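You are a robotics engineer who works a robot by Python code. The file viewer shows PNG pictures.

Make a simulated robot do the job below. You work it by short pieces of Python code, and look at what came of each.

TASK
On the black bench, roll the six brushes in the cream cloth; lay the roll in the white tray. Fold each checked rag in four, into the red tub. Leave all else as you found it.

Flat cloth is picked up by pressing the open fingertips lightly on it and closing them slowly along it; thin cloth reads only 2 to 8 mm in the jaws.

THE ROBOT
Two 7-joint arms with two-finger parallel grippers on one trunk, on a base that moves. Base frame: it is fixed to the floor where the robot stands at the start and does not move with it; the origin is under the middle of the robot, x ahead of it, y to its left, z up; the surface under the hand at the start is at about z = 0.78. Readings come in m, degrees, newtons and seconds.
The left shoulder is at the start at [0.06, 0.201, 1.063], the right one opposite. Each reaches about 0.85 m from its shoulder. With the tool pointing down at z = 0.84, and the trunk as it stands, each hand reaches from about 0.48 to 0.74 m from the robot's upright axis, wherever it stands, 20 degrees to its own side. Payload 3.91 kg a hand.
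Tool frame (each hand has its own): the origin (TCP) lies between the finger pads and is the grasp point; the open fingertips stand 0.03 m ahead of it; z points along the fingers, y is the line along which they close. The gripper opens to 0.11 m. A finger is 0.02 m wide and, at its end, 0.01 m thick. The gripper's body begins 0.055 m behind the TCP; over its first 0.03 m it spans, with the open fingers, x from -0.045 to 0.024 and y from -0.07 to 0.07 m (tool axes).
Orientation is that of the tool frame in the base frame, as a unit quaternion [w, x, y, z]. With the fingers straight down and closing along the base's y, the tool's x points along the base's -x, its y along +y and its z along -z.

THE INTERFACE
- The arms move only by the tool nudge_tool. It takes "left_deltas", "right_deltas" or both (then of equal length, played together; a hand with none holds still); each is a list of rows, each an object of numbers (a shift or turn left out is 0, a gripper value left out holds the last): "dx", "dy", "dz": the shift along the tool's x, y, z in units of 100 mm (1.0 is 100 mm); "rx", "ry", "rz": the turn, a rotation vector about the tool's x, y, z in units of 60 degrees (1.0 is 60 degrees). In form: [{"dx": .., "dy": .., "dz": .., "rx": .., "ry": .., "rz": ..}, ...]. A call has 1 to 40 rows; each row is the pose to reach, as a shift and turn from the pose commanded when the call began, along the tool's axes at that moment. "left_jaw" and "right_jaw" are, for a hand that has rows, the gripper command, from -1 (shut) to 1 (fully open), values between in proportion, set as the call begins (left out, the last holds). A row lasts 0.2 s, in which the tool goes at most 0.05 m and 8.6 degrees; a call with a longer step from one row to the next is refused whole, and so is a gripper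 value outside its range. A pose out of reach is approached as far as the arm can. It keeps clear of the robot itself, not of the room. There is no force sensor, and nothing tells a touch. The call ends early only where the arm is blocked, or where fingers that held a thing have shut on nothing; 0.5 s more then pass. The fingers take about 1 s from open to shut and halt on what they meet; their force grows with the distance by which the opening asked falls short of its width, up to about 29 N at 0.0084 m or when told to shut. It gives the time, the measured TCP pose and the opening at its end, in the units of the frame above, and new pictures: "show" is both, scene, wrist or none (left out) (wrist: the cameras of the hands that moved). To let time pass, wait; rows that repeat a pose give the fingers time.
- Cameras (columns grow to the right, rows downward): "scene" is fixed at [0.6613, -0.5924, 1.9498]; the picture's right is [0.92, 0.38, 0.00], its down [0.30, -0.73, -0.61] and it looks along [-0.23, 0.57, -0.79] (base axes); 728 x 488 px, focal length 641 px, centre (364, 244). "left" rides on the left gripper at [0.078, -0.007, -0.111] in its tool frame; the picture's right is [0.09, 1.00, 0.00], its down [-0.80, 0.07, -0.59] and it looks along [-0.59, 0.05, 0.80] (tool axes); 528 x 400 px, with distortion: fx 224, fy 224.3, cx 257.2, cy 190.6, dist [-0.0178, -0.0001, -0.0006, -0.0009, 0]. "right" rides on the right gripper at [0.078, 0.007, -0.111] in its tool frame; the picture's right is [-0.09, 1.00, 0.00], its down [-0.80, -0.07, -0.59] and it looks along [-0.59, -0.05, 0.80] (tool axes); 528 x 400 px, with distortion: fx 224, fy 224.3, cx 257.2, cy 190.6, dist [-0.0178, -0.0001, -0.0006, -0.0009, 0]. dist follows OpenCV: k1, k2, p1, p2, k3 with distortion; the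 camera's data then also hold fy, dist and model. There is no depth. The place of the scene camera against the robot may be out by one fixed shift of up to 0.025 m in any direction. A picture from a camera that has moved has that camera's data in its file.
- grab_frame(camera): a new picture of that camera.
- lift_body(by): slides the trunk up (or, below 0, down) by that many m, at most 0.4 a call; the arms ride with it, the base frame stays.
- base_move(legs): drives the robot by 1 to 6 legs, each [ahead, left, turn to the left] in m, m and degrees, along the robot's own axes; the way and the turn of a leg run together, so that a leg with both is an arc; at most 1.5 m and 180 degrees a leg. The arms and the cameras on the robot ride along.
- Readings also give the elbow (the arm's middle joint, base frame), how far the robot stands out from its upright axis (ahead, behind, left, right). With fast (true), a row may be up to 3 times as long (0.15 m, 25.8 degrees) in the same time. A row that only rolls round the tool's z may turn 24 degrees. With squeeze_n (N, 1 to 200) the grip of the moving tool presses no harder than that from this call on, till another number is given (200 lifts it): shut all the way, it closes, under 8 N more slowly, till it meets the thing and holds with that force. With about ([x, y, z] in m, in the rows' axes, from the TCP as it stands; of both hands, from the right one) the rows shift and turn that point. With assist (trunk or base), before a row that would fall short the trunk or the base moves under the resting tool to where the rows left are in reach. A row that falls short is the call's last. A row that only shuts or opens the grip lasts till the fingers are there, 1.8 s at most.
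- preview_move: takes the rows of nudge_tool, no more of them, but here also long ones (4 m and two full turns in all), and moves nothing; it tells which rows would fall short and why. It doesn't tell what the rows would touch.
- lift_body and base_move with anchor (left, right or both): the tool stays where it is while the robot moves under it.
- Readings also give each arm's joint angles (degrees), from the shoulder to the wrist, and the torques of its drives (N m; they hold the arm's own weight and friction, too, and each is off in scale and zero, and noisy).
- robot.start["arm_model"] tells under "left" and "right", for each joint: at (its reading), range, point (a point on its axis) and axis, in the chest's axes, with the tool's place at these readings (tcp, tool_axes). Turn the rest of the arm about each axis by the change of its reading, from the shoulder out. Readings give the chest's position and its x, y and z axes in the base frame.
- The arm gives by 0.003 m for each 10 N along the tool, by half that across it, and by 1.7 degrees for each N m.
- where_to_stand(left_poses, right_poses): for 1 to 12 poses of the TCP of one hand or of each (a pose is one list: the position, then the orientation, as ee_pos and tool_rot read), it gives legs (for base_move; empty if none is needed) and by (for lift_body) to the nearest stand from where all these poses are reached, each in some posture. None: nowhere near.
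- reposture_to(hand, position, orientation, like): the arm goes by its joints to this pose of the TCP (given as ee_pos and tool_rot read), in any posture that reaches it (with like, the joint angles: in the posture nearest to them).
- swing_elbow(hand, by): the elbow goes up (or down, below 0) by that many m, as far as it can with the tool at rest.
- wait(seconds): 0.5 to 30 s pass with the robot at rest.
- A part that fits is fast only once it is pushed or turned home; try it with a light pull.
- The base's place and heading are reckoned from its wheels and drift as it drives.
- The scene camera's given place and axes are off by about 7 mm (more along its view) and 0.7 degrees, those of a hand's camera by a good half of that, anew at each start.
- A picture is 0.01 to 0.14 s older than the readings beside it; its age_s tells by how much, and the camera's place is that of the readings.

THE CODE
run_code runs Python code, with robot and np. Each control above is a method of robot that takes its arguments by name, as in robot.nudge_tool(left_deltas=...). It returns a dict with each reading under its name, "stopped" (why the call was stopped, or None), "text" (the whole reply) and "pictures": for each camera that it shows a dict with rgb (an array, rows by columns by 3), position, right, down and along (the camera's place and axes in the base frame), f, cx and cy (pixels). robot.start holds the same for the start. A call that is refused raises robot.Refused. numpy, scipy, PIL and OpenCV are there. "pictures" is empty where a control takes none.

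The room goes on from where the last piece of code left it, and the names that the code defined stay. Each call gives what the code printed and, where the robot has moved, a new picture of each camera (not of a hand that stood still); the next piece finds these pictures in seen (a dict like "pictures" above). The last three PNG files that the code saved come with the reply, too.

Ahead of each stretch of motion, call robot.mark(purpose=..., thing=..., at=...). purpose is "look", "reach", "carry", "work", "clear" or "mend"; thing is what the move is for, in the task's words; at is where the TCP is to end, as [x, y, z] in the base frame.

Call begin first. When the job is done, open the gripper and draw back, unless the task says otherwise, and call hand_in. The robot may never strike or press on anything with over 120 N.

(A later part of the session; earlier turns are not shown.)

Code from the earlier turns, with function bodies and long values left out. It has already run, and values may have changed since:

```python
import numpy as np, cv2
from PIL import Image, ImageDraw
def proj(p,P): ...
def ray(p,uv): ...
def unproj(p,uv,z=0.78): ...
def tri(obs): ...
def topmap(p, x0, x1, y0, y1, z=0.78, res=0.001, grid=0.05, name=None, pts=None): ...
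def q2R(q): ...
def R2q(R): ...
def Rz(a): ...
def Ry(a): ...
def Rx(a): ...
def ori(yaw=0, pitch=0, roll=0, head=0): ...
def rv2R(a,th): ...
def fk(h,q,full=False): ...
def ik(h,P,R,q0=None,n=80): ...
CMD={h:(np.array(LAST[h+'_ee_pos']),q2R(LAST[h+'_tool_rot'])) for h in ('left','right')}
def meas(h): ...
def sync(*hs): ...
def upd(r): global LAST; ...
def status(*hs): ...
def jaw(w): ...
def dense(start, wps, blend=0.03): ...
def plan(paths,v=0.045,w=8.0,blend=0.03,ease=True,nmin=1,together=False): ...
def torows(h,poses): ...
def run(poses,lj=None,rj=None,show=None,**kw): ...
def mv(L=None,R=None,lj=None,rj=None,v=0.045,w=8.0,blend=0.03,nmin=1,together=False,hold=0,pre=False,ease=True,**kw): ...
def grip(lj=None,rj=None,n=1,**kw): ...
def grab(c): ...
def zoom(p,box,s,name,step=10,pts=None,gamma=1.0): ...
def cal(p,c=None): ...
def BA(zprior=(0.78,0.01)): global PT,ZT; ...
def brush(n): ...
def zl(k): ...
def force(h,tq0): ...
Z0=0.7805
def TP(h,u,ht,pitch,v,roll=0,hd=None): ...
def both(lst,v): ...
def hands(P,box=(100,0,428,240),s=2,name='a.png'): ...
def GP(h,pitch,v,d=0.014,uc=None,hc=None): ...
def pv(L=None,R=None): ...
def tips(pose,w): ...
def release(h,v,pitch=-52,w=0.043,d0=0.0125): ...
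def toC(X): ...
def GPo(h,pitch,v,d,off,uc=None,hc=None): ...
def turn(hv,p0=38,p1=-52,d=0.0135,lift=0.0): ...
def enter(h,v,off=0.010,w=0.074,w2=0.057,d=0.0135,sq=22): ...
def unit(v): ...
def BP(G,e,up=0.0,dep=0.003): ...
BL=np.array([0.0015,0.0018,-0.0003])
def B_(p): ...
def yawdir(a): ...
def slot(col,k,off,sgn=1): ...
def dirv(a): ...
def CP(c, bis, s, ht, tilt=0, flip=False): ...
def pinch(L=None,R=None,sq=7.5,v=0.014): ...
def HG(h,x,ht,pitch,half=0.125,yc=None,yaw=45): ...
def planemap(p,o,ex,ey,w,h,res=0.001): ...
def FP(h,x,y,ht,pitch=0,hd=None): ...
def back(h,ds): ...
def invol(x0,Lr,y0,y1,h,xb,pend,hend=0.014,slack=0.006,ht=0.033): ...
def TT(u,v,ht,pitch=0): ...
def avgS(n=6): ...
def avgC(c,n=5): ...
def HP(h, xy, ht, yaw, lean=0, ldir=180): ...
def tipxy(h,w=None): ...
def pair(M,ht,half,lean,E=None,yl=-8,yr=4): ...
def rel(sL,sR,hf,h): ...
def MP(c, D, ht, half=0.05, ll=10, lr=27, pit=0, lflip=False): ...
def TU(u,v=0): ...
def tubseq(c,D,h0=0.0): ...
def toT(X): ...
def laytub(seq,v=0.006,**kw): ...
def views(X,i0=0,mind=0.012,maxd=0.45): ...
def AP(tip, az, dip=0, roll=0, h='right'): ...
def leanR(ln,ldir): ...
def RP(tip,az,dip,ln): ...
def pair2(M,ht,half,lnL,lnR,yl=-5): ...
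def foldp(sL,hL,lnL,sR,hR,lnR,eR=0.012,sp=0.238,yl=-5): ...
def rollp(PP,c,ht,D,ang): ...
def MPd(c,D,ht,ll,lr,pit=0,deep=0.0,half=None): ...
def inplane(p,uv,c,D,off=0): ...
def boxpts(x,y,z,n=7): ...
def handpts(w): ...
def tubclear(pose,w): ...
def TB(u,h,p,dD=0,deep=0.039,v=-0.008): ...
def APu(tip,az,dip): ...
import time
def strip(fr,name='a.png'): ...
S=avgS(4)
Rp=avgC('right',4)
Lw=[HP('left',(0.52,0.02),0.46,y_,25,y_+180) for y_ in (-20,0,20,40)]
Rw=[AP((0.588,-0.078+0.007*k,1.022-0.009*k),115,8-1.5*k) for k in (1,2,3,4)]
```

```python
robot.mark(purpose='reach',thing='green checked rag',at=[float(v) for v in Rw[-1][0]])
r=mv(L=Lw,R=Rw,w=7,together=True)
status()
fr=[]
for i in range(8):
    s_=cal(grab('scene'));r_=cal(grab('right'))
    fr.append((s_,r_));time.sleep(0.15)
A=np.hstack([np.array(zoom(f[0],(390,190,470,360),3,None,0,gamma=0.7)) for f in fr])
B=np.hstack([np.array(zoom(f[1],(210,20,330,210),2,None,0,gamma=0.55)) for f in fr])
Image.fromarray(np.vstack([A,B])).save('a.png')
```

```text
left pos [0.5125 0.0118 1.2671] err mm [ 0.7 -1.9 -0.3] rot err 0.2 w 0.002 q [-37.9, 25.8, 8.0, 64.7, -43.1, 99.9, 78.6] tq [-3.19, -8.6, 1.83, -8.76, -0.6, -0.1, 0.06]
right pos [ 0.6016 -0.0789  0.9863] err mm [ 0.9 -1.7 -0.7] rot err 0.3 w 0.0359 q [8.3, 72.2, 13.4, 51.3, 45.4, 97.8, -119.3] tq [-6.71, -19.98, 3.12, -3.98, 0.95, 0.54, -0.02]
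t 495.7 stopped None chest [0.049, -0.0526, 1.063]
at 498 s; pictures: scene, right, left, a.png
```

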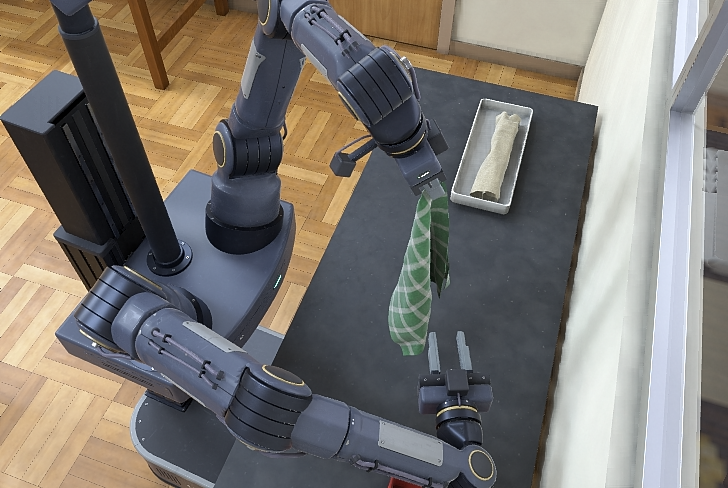

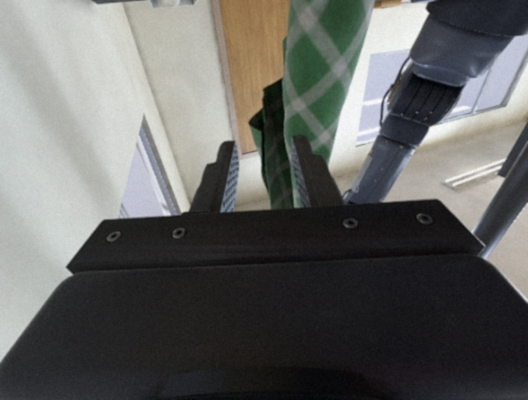

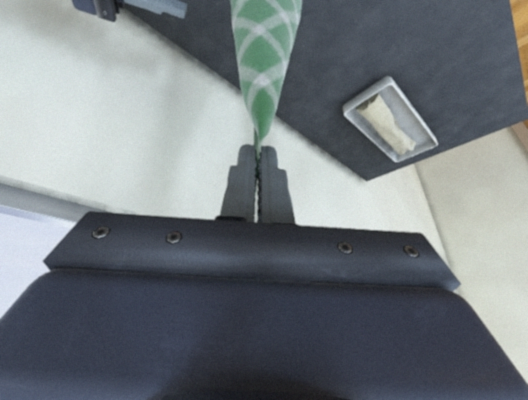

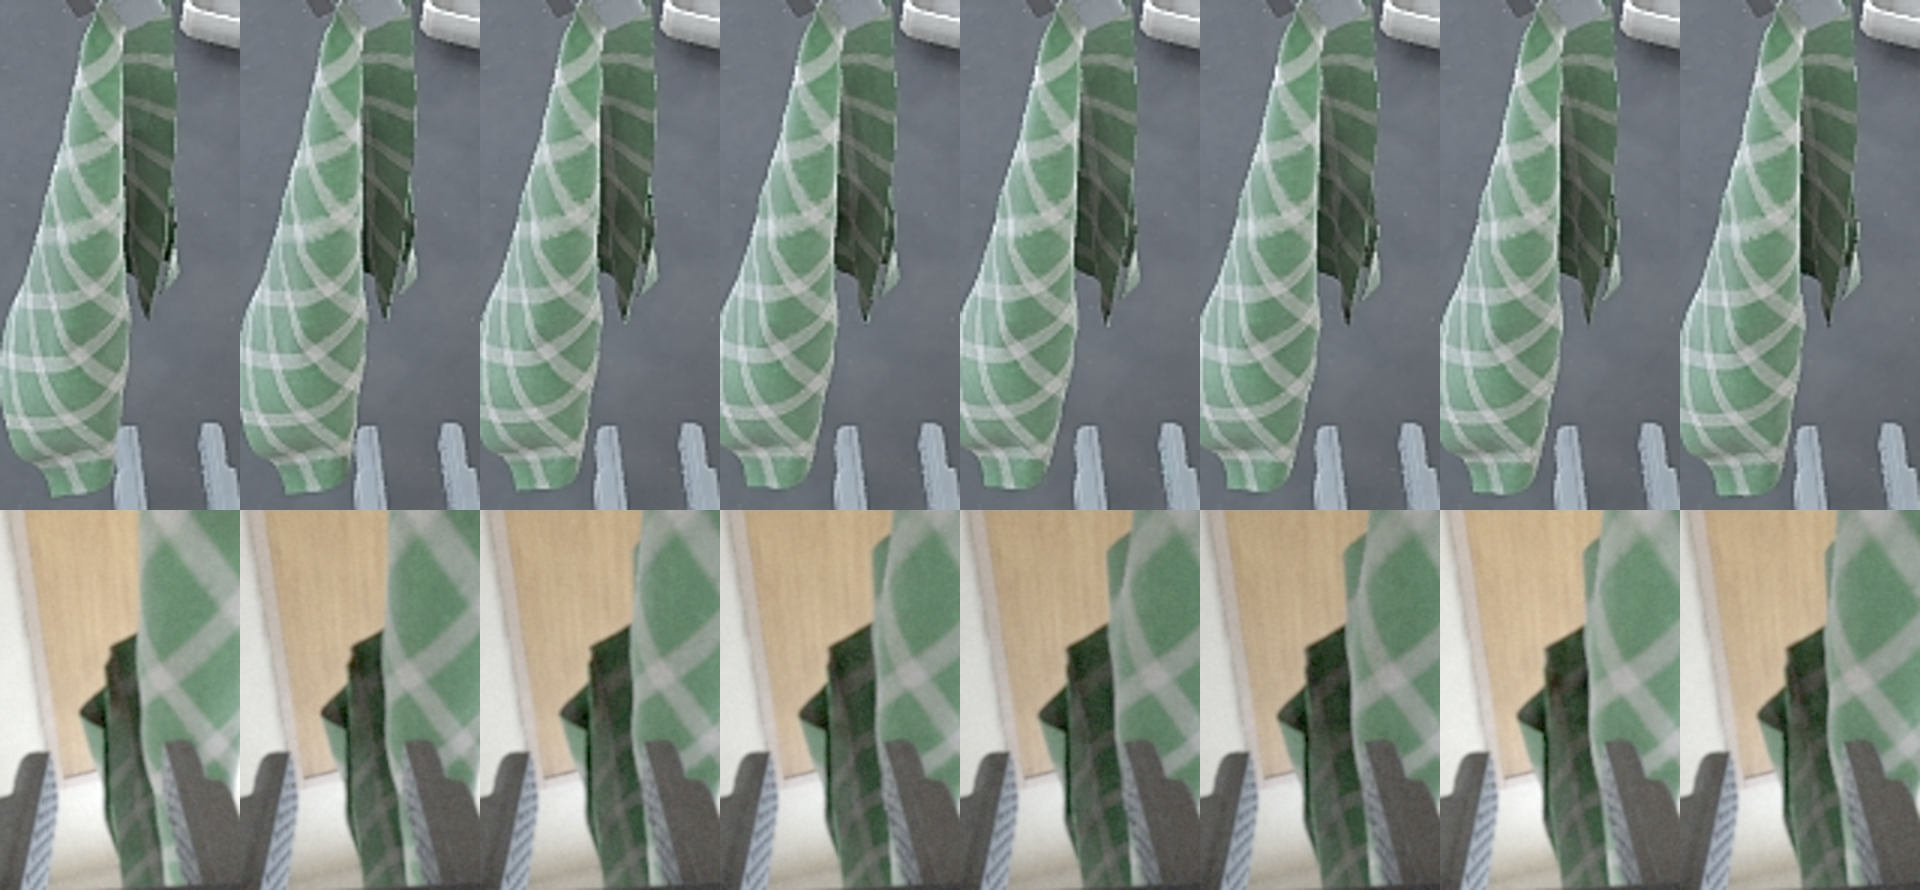

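```python
S=avgS(4);Rp=avgC('right',4)
zoom(S,(415,245,465,315),14,'a.png',5,gamma=0.6)
zoom(Rp,(235,55,305,165),9,'c.png',5,gamma=0.4)
```

```text
at 498 s; pictures: a.png, c.png
```

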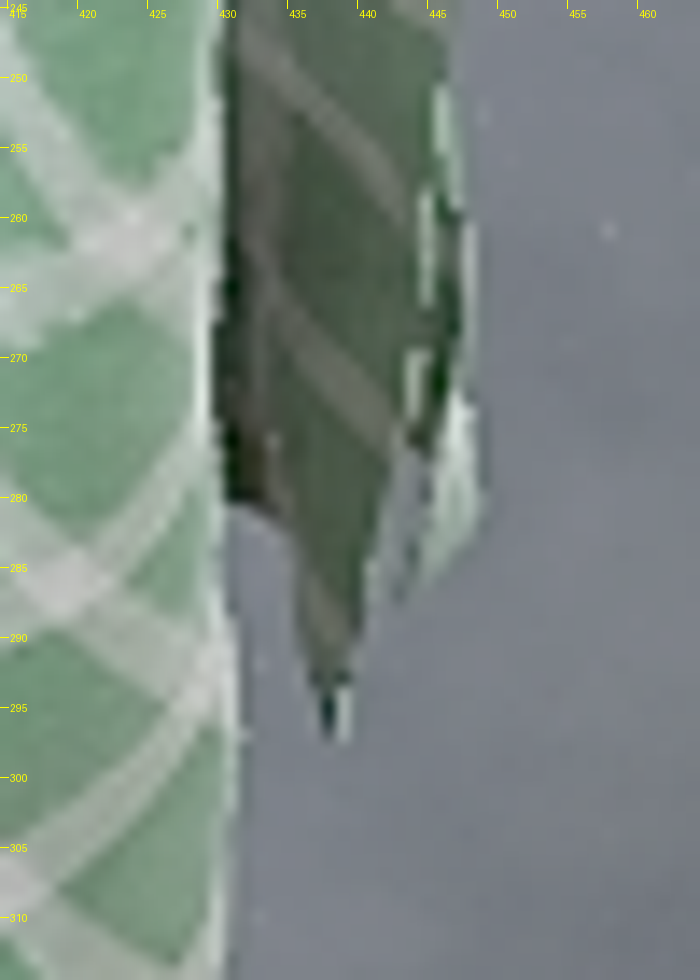

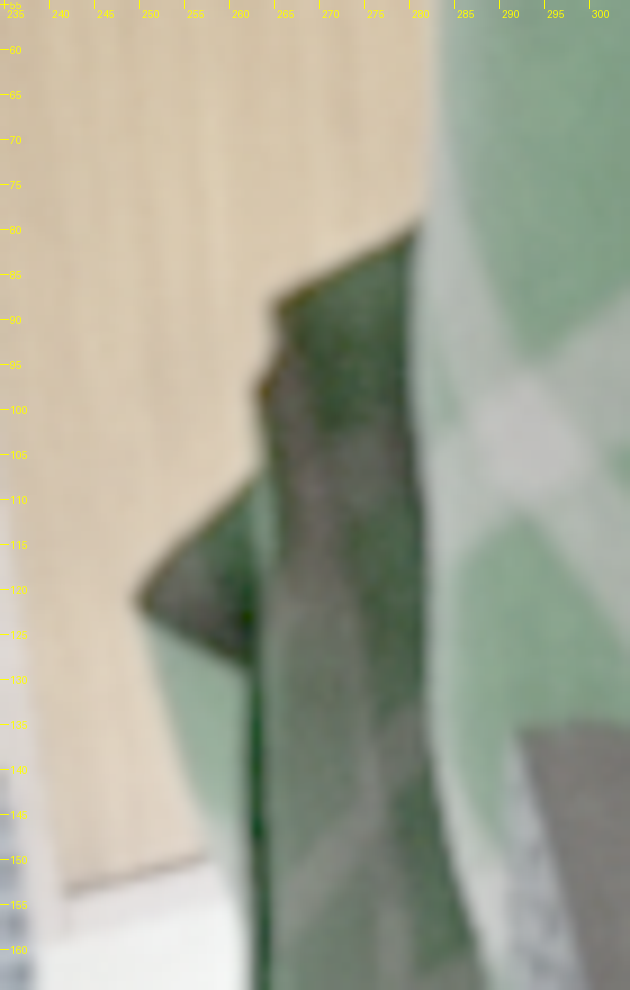

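```python
for n,a,b_ in [('B',(438.3,297.5),(263,97)),('B?',(438.3,297.5),(265,88)),('Bb',(435.3,283),(265,88)),('D',(443,288),(262,128.5)),('Dh',(448.5,282),(249.5,121)),('wall',(431,296),(281,80)),('wx',(419,286),(293,104)),('wx2',(416,308),(293,104)),('wx3',(429,292),(281,90))]:
    print(n,tri([(S,a),(Rp,b_)]))
print(Rp['position'])
# tool-frame coordinates
p_,R_=CMD['right']
Bc=tri([(S,(438.3,297.5)),(Rp,(263,97))])[0]
print('B in tool',R_.T@(Bc-p_))
for d in (0.13,0.15,0.17,0.19,0.21):
    X=Rp['position']+ray(Rp,(280.5,100))[0]*d;print(d,X,R_.T@(X-p_),proj(S,X))
zoom(S,(385,245,465,360),9,'a.png',5,gamma=0.7)
```

```text
B (array([0.55284875, 0.02299932, 0.96930663]), [array([-0.,  0.]), array([-0.1,  0. ])])
B? (array([0.55042832, 0.02644608, 0.96261795]), [array([-1.1,  0.1]), array([-2. ,  0.5])])
Bb (array([0.53724089, 0.05115657, 0.96791246]), [array([-0.3,  0. ]), array([-0.5,  0.1])])
D (array([0.55698598, 0.02451742, 0.99999251]), [array([-0.5,  0. ]), array([-0.9,  0.2])])
Dh (array([0.56193454, 0.04339548, 0.99588145]), [array([-0.2,  0. ]), array([-0.3,  0.1])])
wall (array([0.535255  , 0.02587928, 0.95844459]), [array([-2.1,  0.3]), array([-3.9,  1.1])])
wx (array([0.51646077, 0.02488655, 0.98280929]), [array([ 0.9, -0.2]), array([ 1.5, -0.4])])
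wx2 (array([ 0.53079064, -0.00988869,  0.97168983]), [array([ 4.4, -0.8]), array([ 9. , -2.2])])
wx3 (array([0.53217928, 0.02779633, 0.9676705 ]), [array([-0.9,  0.1]), array([-1.6,  0.4])])
[ 0.64665739 -0.18155796  0.91719509]
B in tool [0.0138558  0.001007   0.11154865]
0.13 [ 0.58579393 -0.07109791  0.94872627] [0.03788581 0.01091574 0.01312304] [437.66995071 353.08982938]
0.15 [ 0.57643032 -0.05410405  0.95357722] [0.0323622  0.01222014 0.03230085] [435.96084695 341.7157938 ]
0.17 [ 0.56706671 -0.0371102   0.95842817] [0.02683859 0.01352454 0.05147866] [434.27608379 330.50374424]
0.19 [ 0.5577031  -0.02011634  0.96327912] [0.02131498 0.01482894 0.07065646] [432.61514494 319.45024475]
0.21 [ 0.54833949 -0.00312249  0.96813007] [0.01579137 0.01613334 0.08983427] [430.9775286  308.55195583]
at 498 s; pictures: a.png
```

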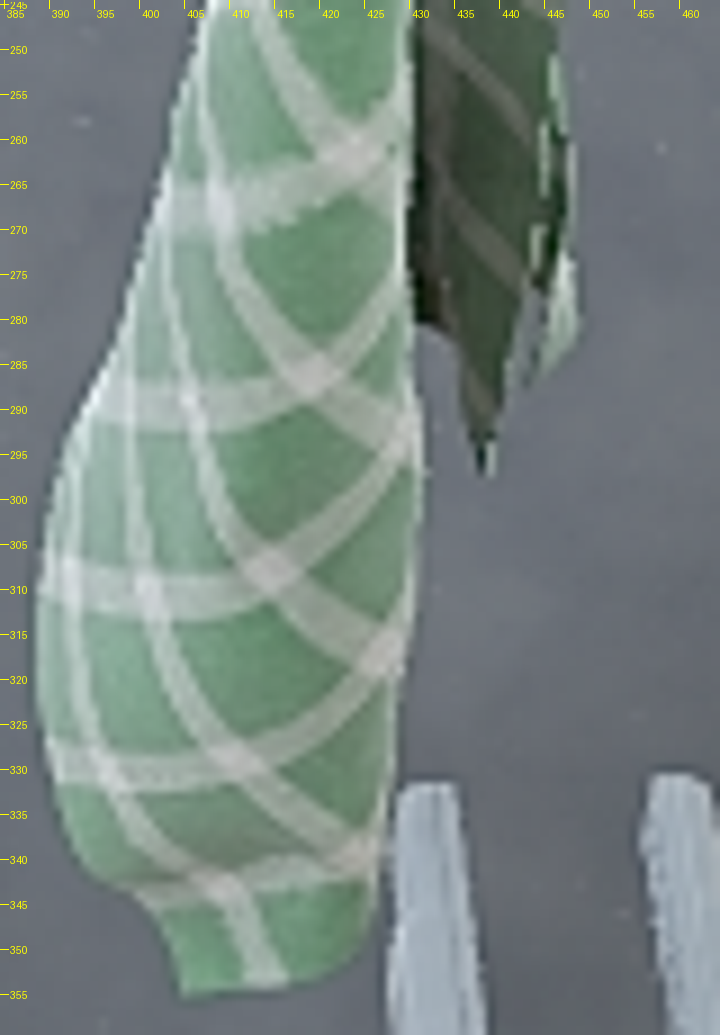

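```python
AZ=124
def gB(depth,Bc=Bc,off=0.006,dz=0.0095): return AP(Bc+dirv(AZ)*depth+dirv(AZ-90)*off+[0,0,dz],AZ,2)
ok=pv(R=[gB(-0.045),gB(-0.012),gB(0.024)])
if ok:
    robot.mark(purpose='reach',thing='green checked rag',at=[float(v) for v in gB(0.024)[0]])
    r=mv(R=[gB(-0.05),gB(-0.012)],rj=0.022,v=0.018,w=4)
    status('right')
    S=avgS(3);Rp=avgC('right',3)
    zoom(S,(410,255,470,335),12,'a.png',5,gamma=0.6)
    zoom(Rp,(215,70,315,200),8,'c.png',5,gamma=0.4)
```

```text
every row is in reach
right pos [ 0.5821 -0.0096  0.9798] err mm [ 0.8 -1.2 -0.1] rot err 0.3 w 0.0207 q [0.2, 78.3, 13.3, 45.4, 44.9, 100.3, -117.5] tq [-6.63, -20.15, 2.99, -3.83, 0.99, 0.43, -0.08]
t 499.9 stopped None chest [0.049, -0.0523, 1.0641]
at 500 s; pictures: scene, right, a.png, c.png
```

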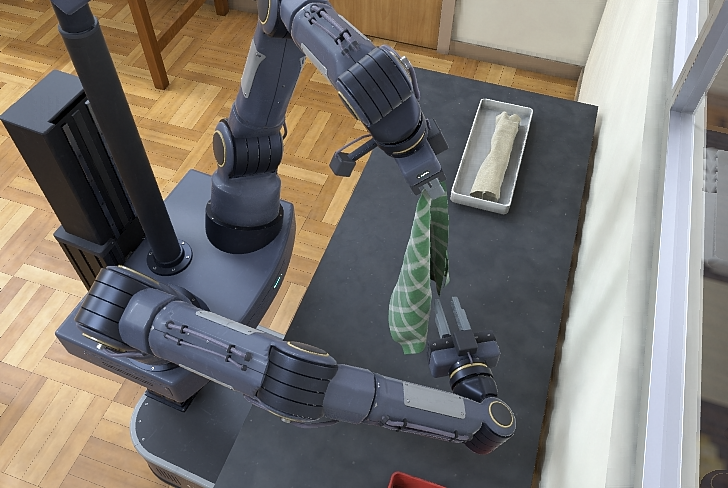

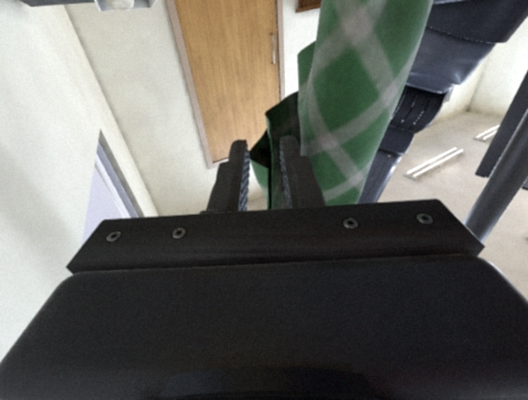

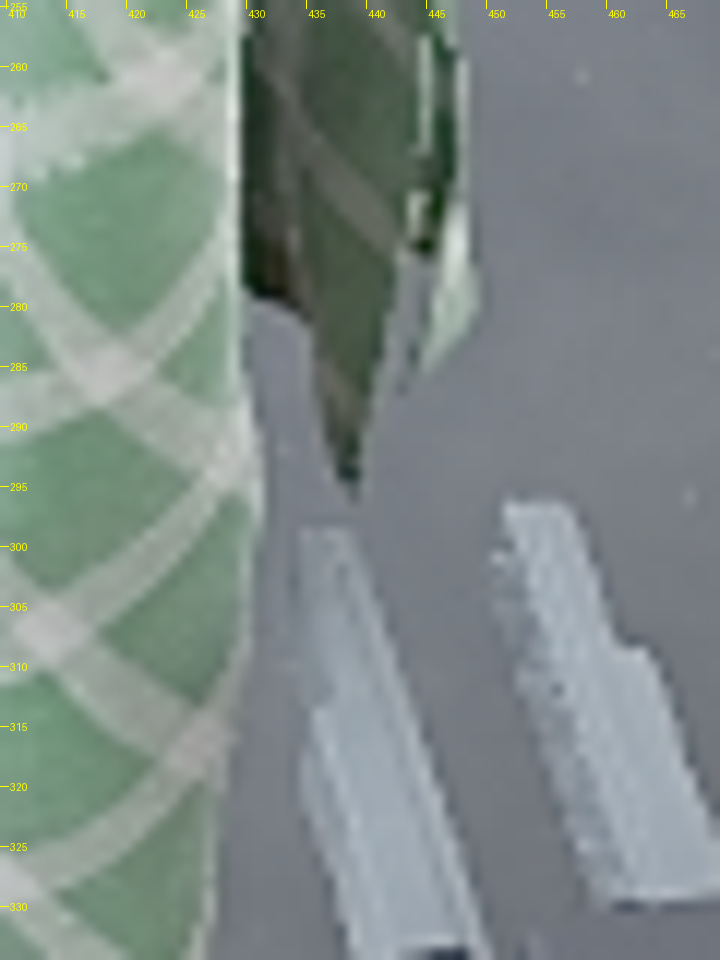

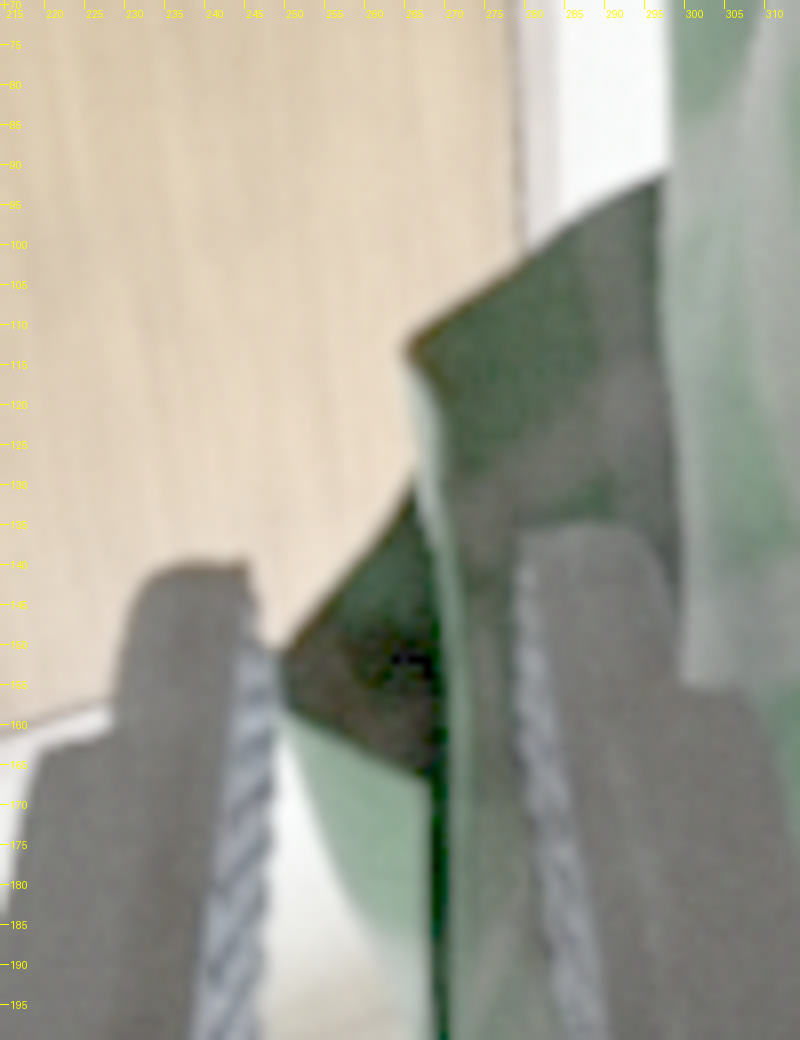

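```python
print(proj(Rp,Bc),proj(S,Bc))
r=mv(R=[gB(0.024,off=0.005)],v=0.015)
status('right')
S=avgS(3);Rp=avgC('right',3)
zoom(S,(410,250,470,330),12,'a.png',5,gamma=0.6)
zoom(Rp,(215,90,315,215),8,'c.png',5,gamma=0.4)
```

```text
[271.84919537 129.77870297] [438.250603   297.50364938]
right pos [0.5608 0.0197 0.9799] err mm [ 0.5 -1.1  0. ] rot err 0.3 w 0.0207 q [-1.6, 76.4, 14.3, 52.4, 45.4, 94.7, -119.8] tq [-6.87, -19.66, 3.34, -3.7, 0.96, 0.5, -0.06]
t 501.1 stopped None chest [0.0489, -0.0522, 1.0641]
at 501 s; pictures: scene, right, a.png, c.png
```

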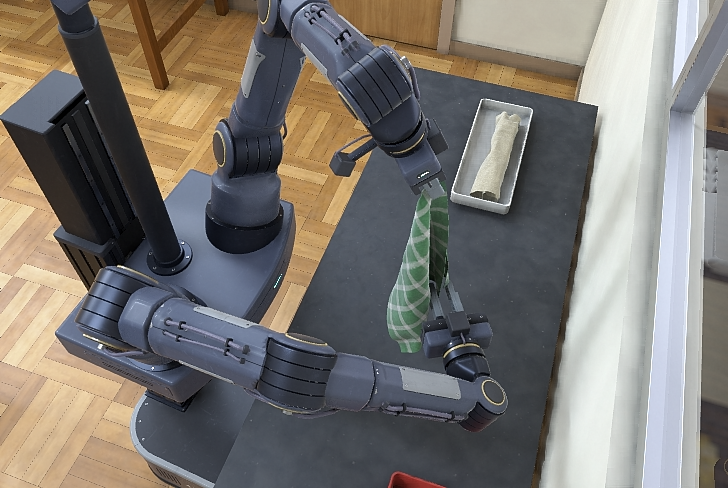

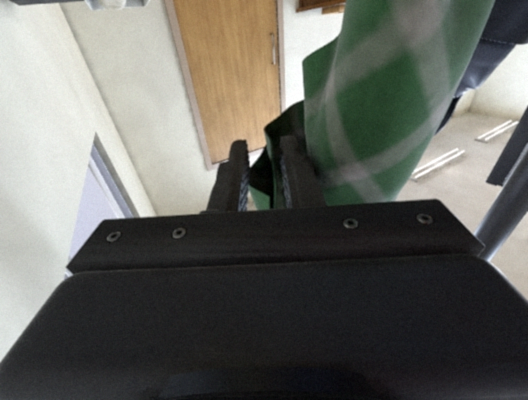

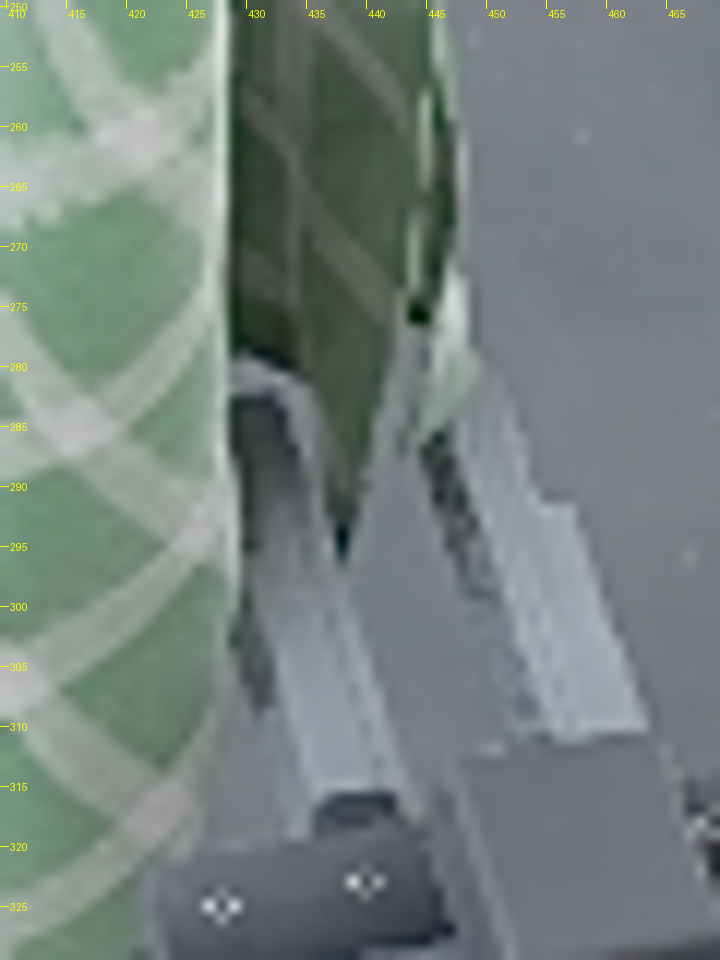

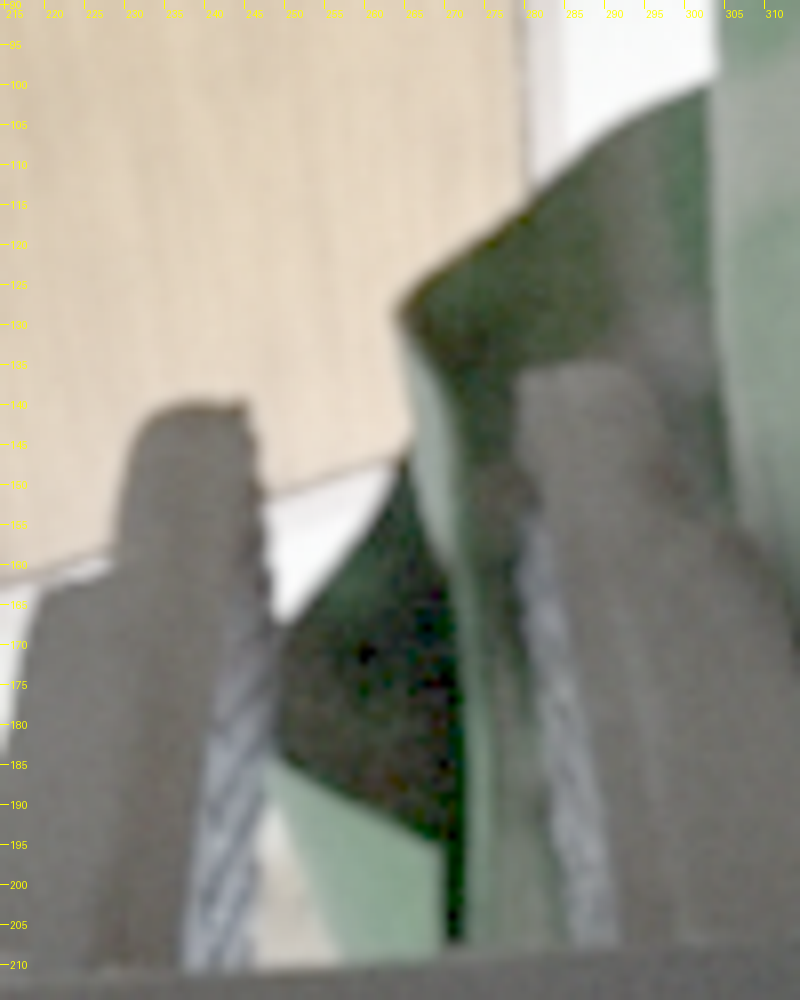

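```python
r=grip(rj=0,squeeze_n=12)
status()
S=avgS(3);Rp=avgC('right',3)
zoom(S,(410,250,470,330),12,'a.png',5,gamma=0.6)
zoom(Rp,(215,90,315,215),8,'c.png',5,gamma=0.4)
tl=CMD['left'][0]+CMD['left'][1][:,2]*0.03;tr=CMD['right'][0]+CMD['right'][1][:,2]*0.03
print(tl,tr,np.linalg.norm(tl-tr))
```

```text
left pos [0.5119 0.0123 1.2672] err mm [ 0.1 -1.4 -0.2] rot err 0.2 w 0.002 q [-37.8, 25.7, 8.0, 65.1, -43.1, 99.6, 78.7] tq [-2.54, -8.75, 1.84, -8.94, -0.48, -0.08, 0.03]
right pos [0.5612 0.0194 0.9798] err mm [ 0.9 -1.4 -0.1] rot err 0.3 w 0.002 q [-1.5, 76.5, 14.3, 52.3, 45.3, 94.7, -120.0] tq [-6.75, -19.2, 3.2, -3.96, 0.97, 0.56, -0.03]
t 502.7 stopped None chest [0.0489, -0.0522, 1.0641]
[0.5215 0.0218 1.2402] [0.54357331 0.04569218 0.97880663] 0.26340949505094297
at 503 s; pictures: scene, right, a.png, c.png
```

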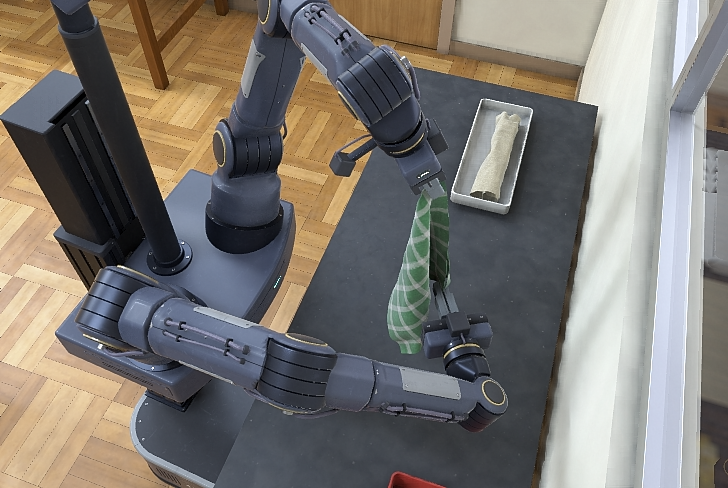

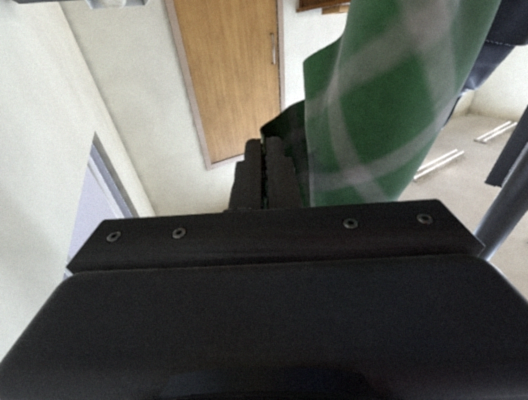

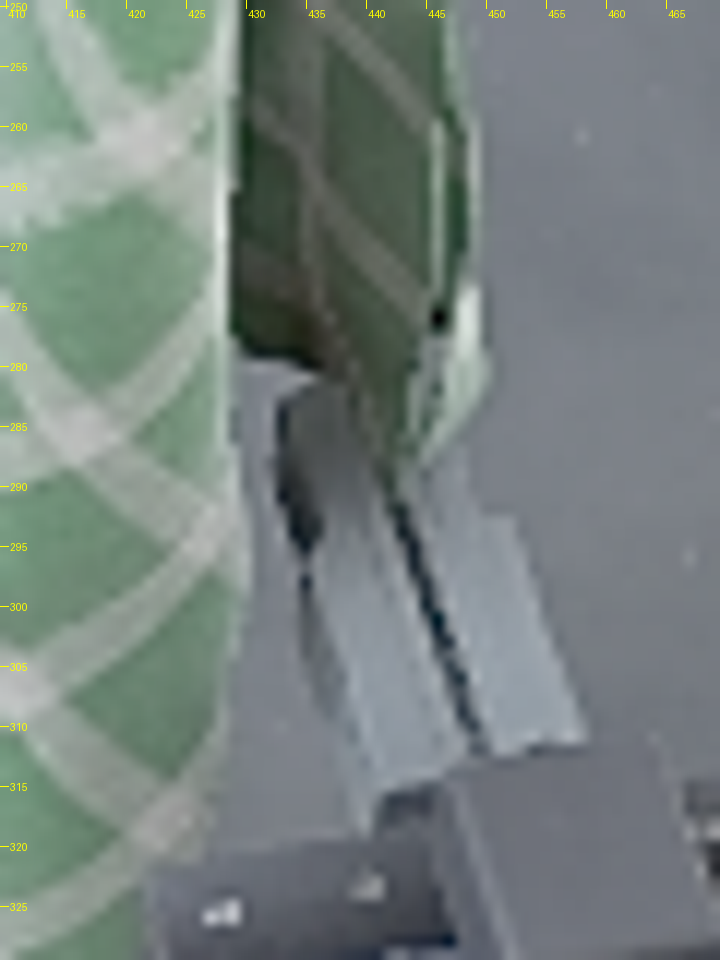

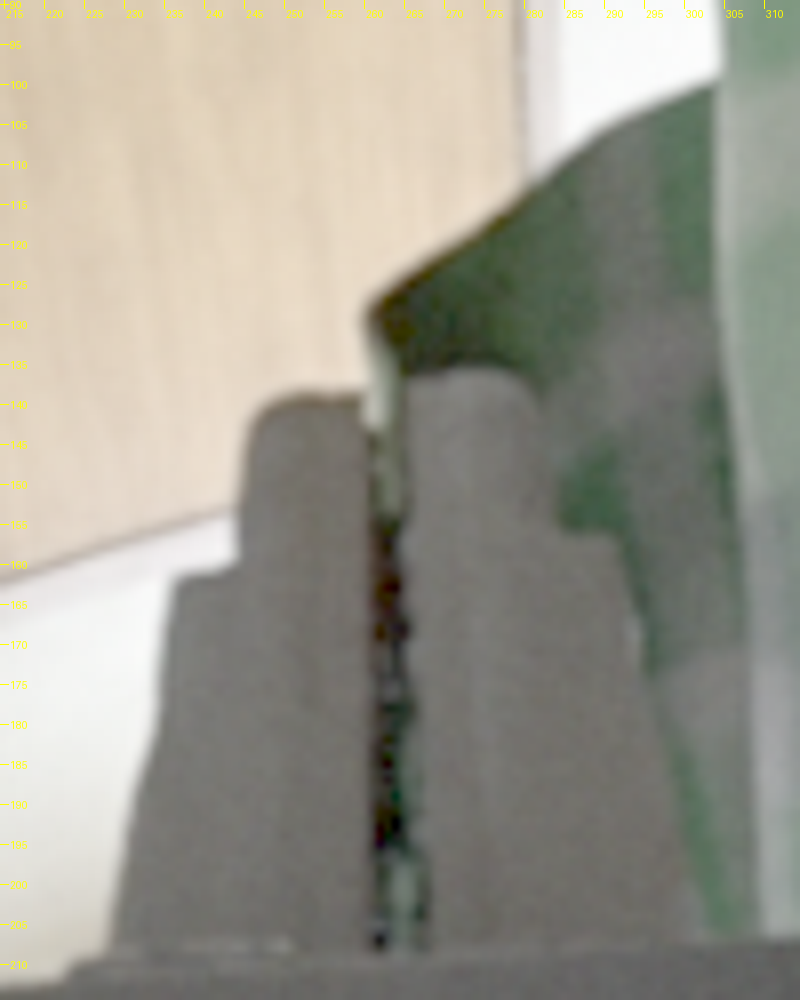

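```python
import linecache
fn=foldp.__code__.co_filename
ks=[k for k in linecache.cache if k[:4]==fn[:4]]
E=112.;e=dirv(E)[:2];b=dirv(E+90)[:2];T=np.array([0.695,0.125])
def oL(yaw,lo,ln): return leanR(ln,E+90)@leanR(lo,yaw)@ori(yaw)
def tipP(tip,o,h): return (np.asarray(tip,float)-o[:,2]*0.03+(BL if h=='left' else np.array([0.0007,0.0007,0])),o)
def pt(P,v): return P[0]+P[1]@np.array(v)
def gaps(l,r_): return np.linalg.norm(pt(l,(0.01,0,0.012))-pt(r_,(-0.01,0,0.012))),np.linalg.norm(pt(l,(0.01,0,0.03))-pt(r_,(-0.01,0,0.03)))
G0=gaps(CMD['left'],CMD['right']);print(G0)
GM=np.array([G0[0]-0.002,G0[0]-0.008])
def fit(m,d,ol,or_,slack=0):
    hs=np.arange(0.11,0.145,0.0005)
    ok=[h for h in hs if np.all(np.array(gaps(tipP(m+d*h,ol,'left'),tipP(m-d*h,or_,'right')))<=GM-slack)]
    h=ok[-1];return tipP(m+d*h,ol,'left'),tipP(m-d*h,or_,'right'),h
m0=(pt(CMD['left'],(0,0,0.03))-BL+pt(CMD['right'],(0,0,0.03)))/2;m1=np.r_[T-0.015*b,Z0+0.315]
Lw=[];Rw=[]
for f,yw,lo in ((0.2,60,-18),(0.4,80,-8),(0.6,96,2),(0.8,107,10),(1.0,112,15)):
    th=np.radians(90*f);m=m0+(m1-m0)*f+[0,0,0.02*np.sin(np.pi*f)];d=np.r_[e*np.sin(th),np.cos(th)]
    if f<0.3: d=unit(d+[-0.05,0,0])
    l,r_,h=fit(m,d,oL(yw,lo,40*f),RP((0,0,0),E+12*(1-f)**2,90*f,38*f)[1],0.003*(f<1));print(f,h,l[0],r_[0])
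    Lw.append(l);Rw.append(r_)
r=mv(L=Lw,R=Rw,v=0.03,w=6.5,together=True,pre=True)
HG=h
def pair3(M,ht,lnL,lnR,half=None,lo=15):
    half=HG if half is None else half;M=np.asarray(M,float)
    return tipP(np.r_[M+e*half,Z0+ht],oL(E,lo,lnL),'left'),tipP(np.r_[M-e*half,Z0+ht],RP((0,0,0),E,90,lnR)[1],'right')
seq=[(0.02,0.293,40,38),(0.08,0.253,40,38),(0.138,0.205,40,36),(0.188,0.158,40,35),(0.225,0.128,38,35)]
PP=[pair3(T+s*b,h_,l1,l2) for s,h_,l1,l2 in seq]
fin=pair3(T+0.10*b,0.008,-5,-9)
pv(L=Lw+[p[0] for p in PP]+[fin[0]],R=Rw+[p[1] for p in PP]+[fin[1]])
```

```text
(np.float64(0.2673813075416969), np.float64(0.25065055840364653))
0.2 0.131 [0.53889653 0.08198346 1.26923639] [ 0.60253658 -0.00956701  1.00404673]
0.4 0.133 [0.56661214 0.13909112 1.25825973] [ 0.63923725 -0.02363205  1.03243053]
0.6 0.134 [0.58750959 0.190288   1.22615273] [ 0.67792208 -0.028237    1.06379332]
0.8 0.136 [0.61042743 0.23188099 1.17710821] [ 0.71284031 -0.02224748  1.09266903]
1.0 0.139 [0.63815854 0.26151921 1.11739826] [ 0.74455313 -0.00447838  1.11914032]
17 rows: every row is in reach
every row is in reach
at 503 s; pictures: scene
```

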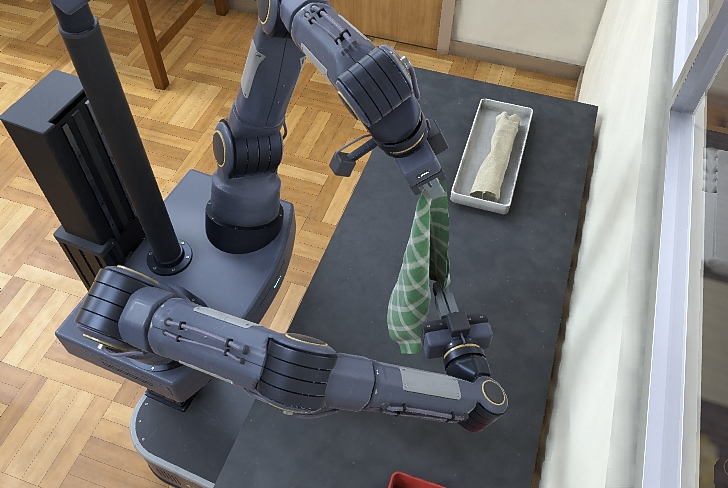

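```python
robot.mark(purpose='work',thing='green checked rag',at=[float(v) for v in Rw[-1][0]])
r=mv(L=Lw,R=Rw,v=0.03,w=6.5,together=True)
status()
fr=[]
for k in range(4):
    s_=cal(grab('scene'));r_=cal(grab('right'));l_=cal(grab('left'));fr.append((s_,r_,l_));time.sleep(0.3)
top=np.hstack([np.array(zoom(f[0],(470,190,620,420),3,None,20,gamma=0.8)) for f in fr])
Image.fromarray(top).save('a.png')
```

```text
left pos [0.639  0.2586 1.1181] err mm [ 0.8 -2.9  0.7] rot err 0.6 w 0.002 q [1.7, 15.8, -4.7, 91.1, -18.1, 29.4, 105.7] tq [-0.49, -10.61, -2.56, -9.62, -0.92, -0.29, 0.12]
right pos [ 0.7443 -0.0013  1.1201] err mm [-0.3  3.2  1. ] rot err 0.3 w 0.002 q [-37.1, 57.2, -25.8, 45.1, 4.5, 49.9, -92.5] tq [-1.07, -20.16, -4.35, -6.99, -1.25, -0.89, -0.07]
t 506.6 stopped None chest [0.0488, -0.0512, 1.0627]
at 508 s; pictures: scene, right, left, a.png
```

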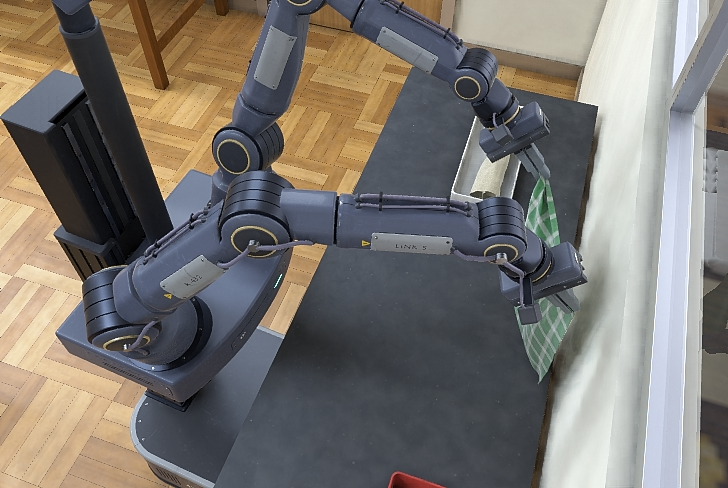

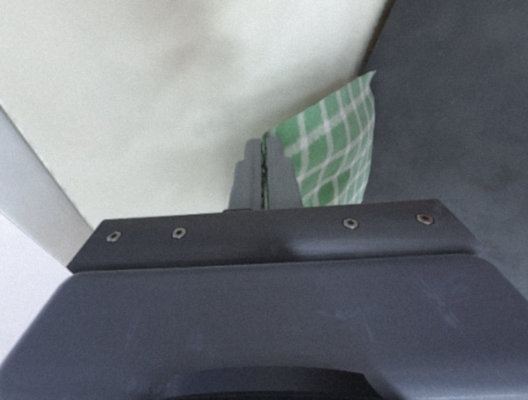

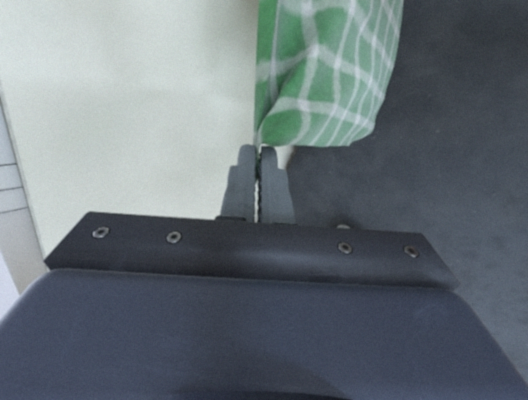

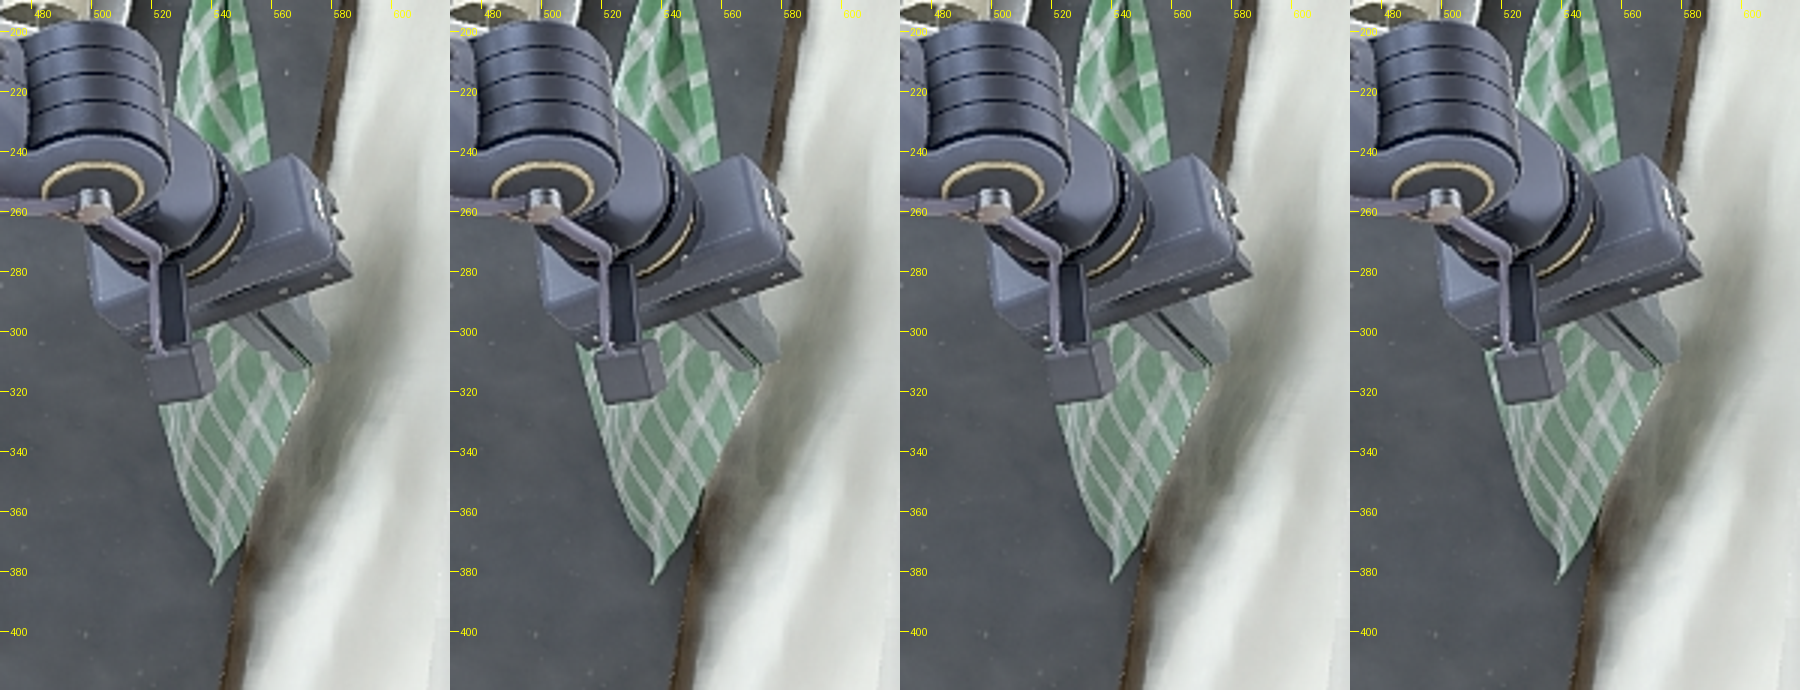

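```python
s_,r_,l_=fr[-1]
S=avgS(3);Lp=avgC('left',3);Rp=avgC('right',3)
zoom(Lp,(230,0,420,200),5,'a.png',10,gamma=0.8)
zoom(Rp,(240,50,400,220),5,'b.png',10,gamma=0.8)
zoom(S,(490,160,600,400),4,'c.png',10,gamma=0.8)
X,er=tri([(s_,(539.5,383)),(r_,(375,71))]);print(np.round(X-[0,0,Z0],3),er)
```

```text
[0.769 0.013 0.039] [array([-1.3, -0.1]), array([-1.7, -0.3])]
at 509 s; pictures: a.png, b.png, c.png
```

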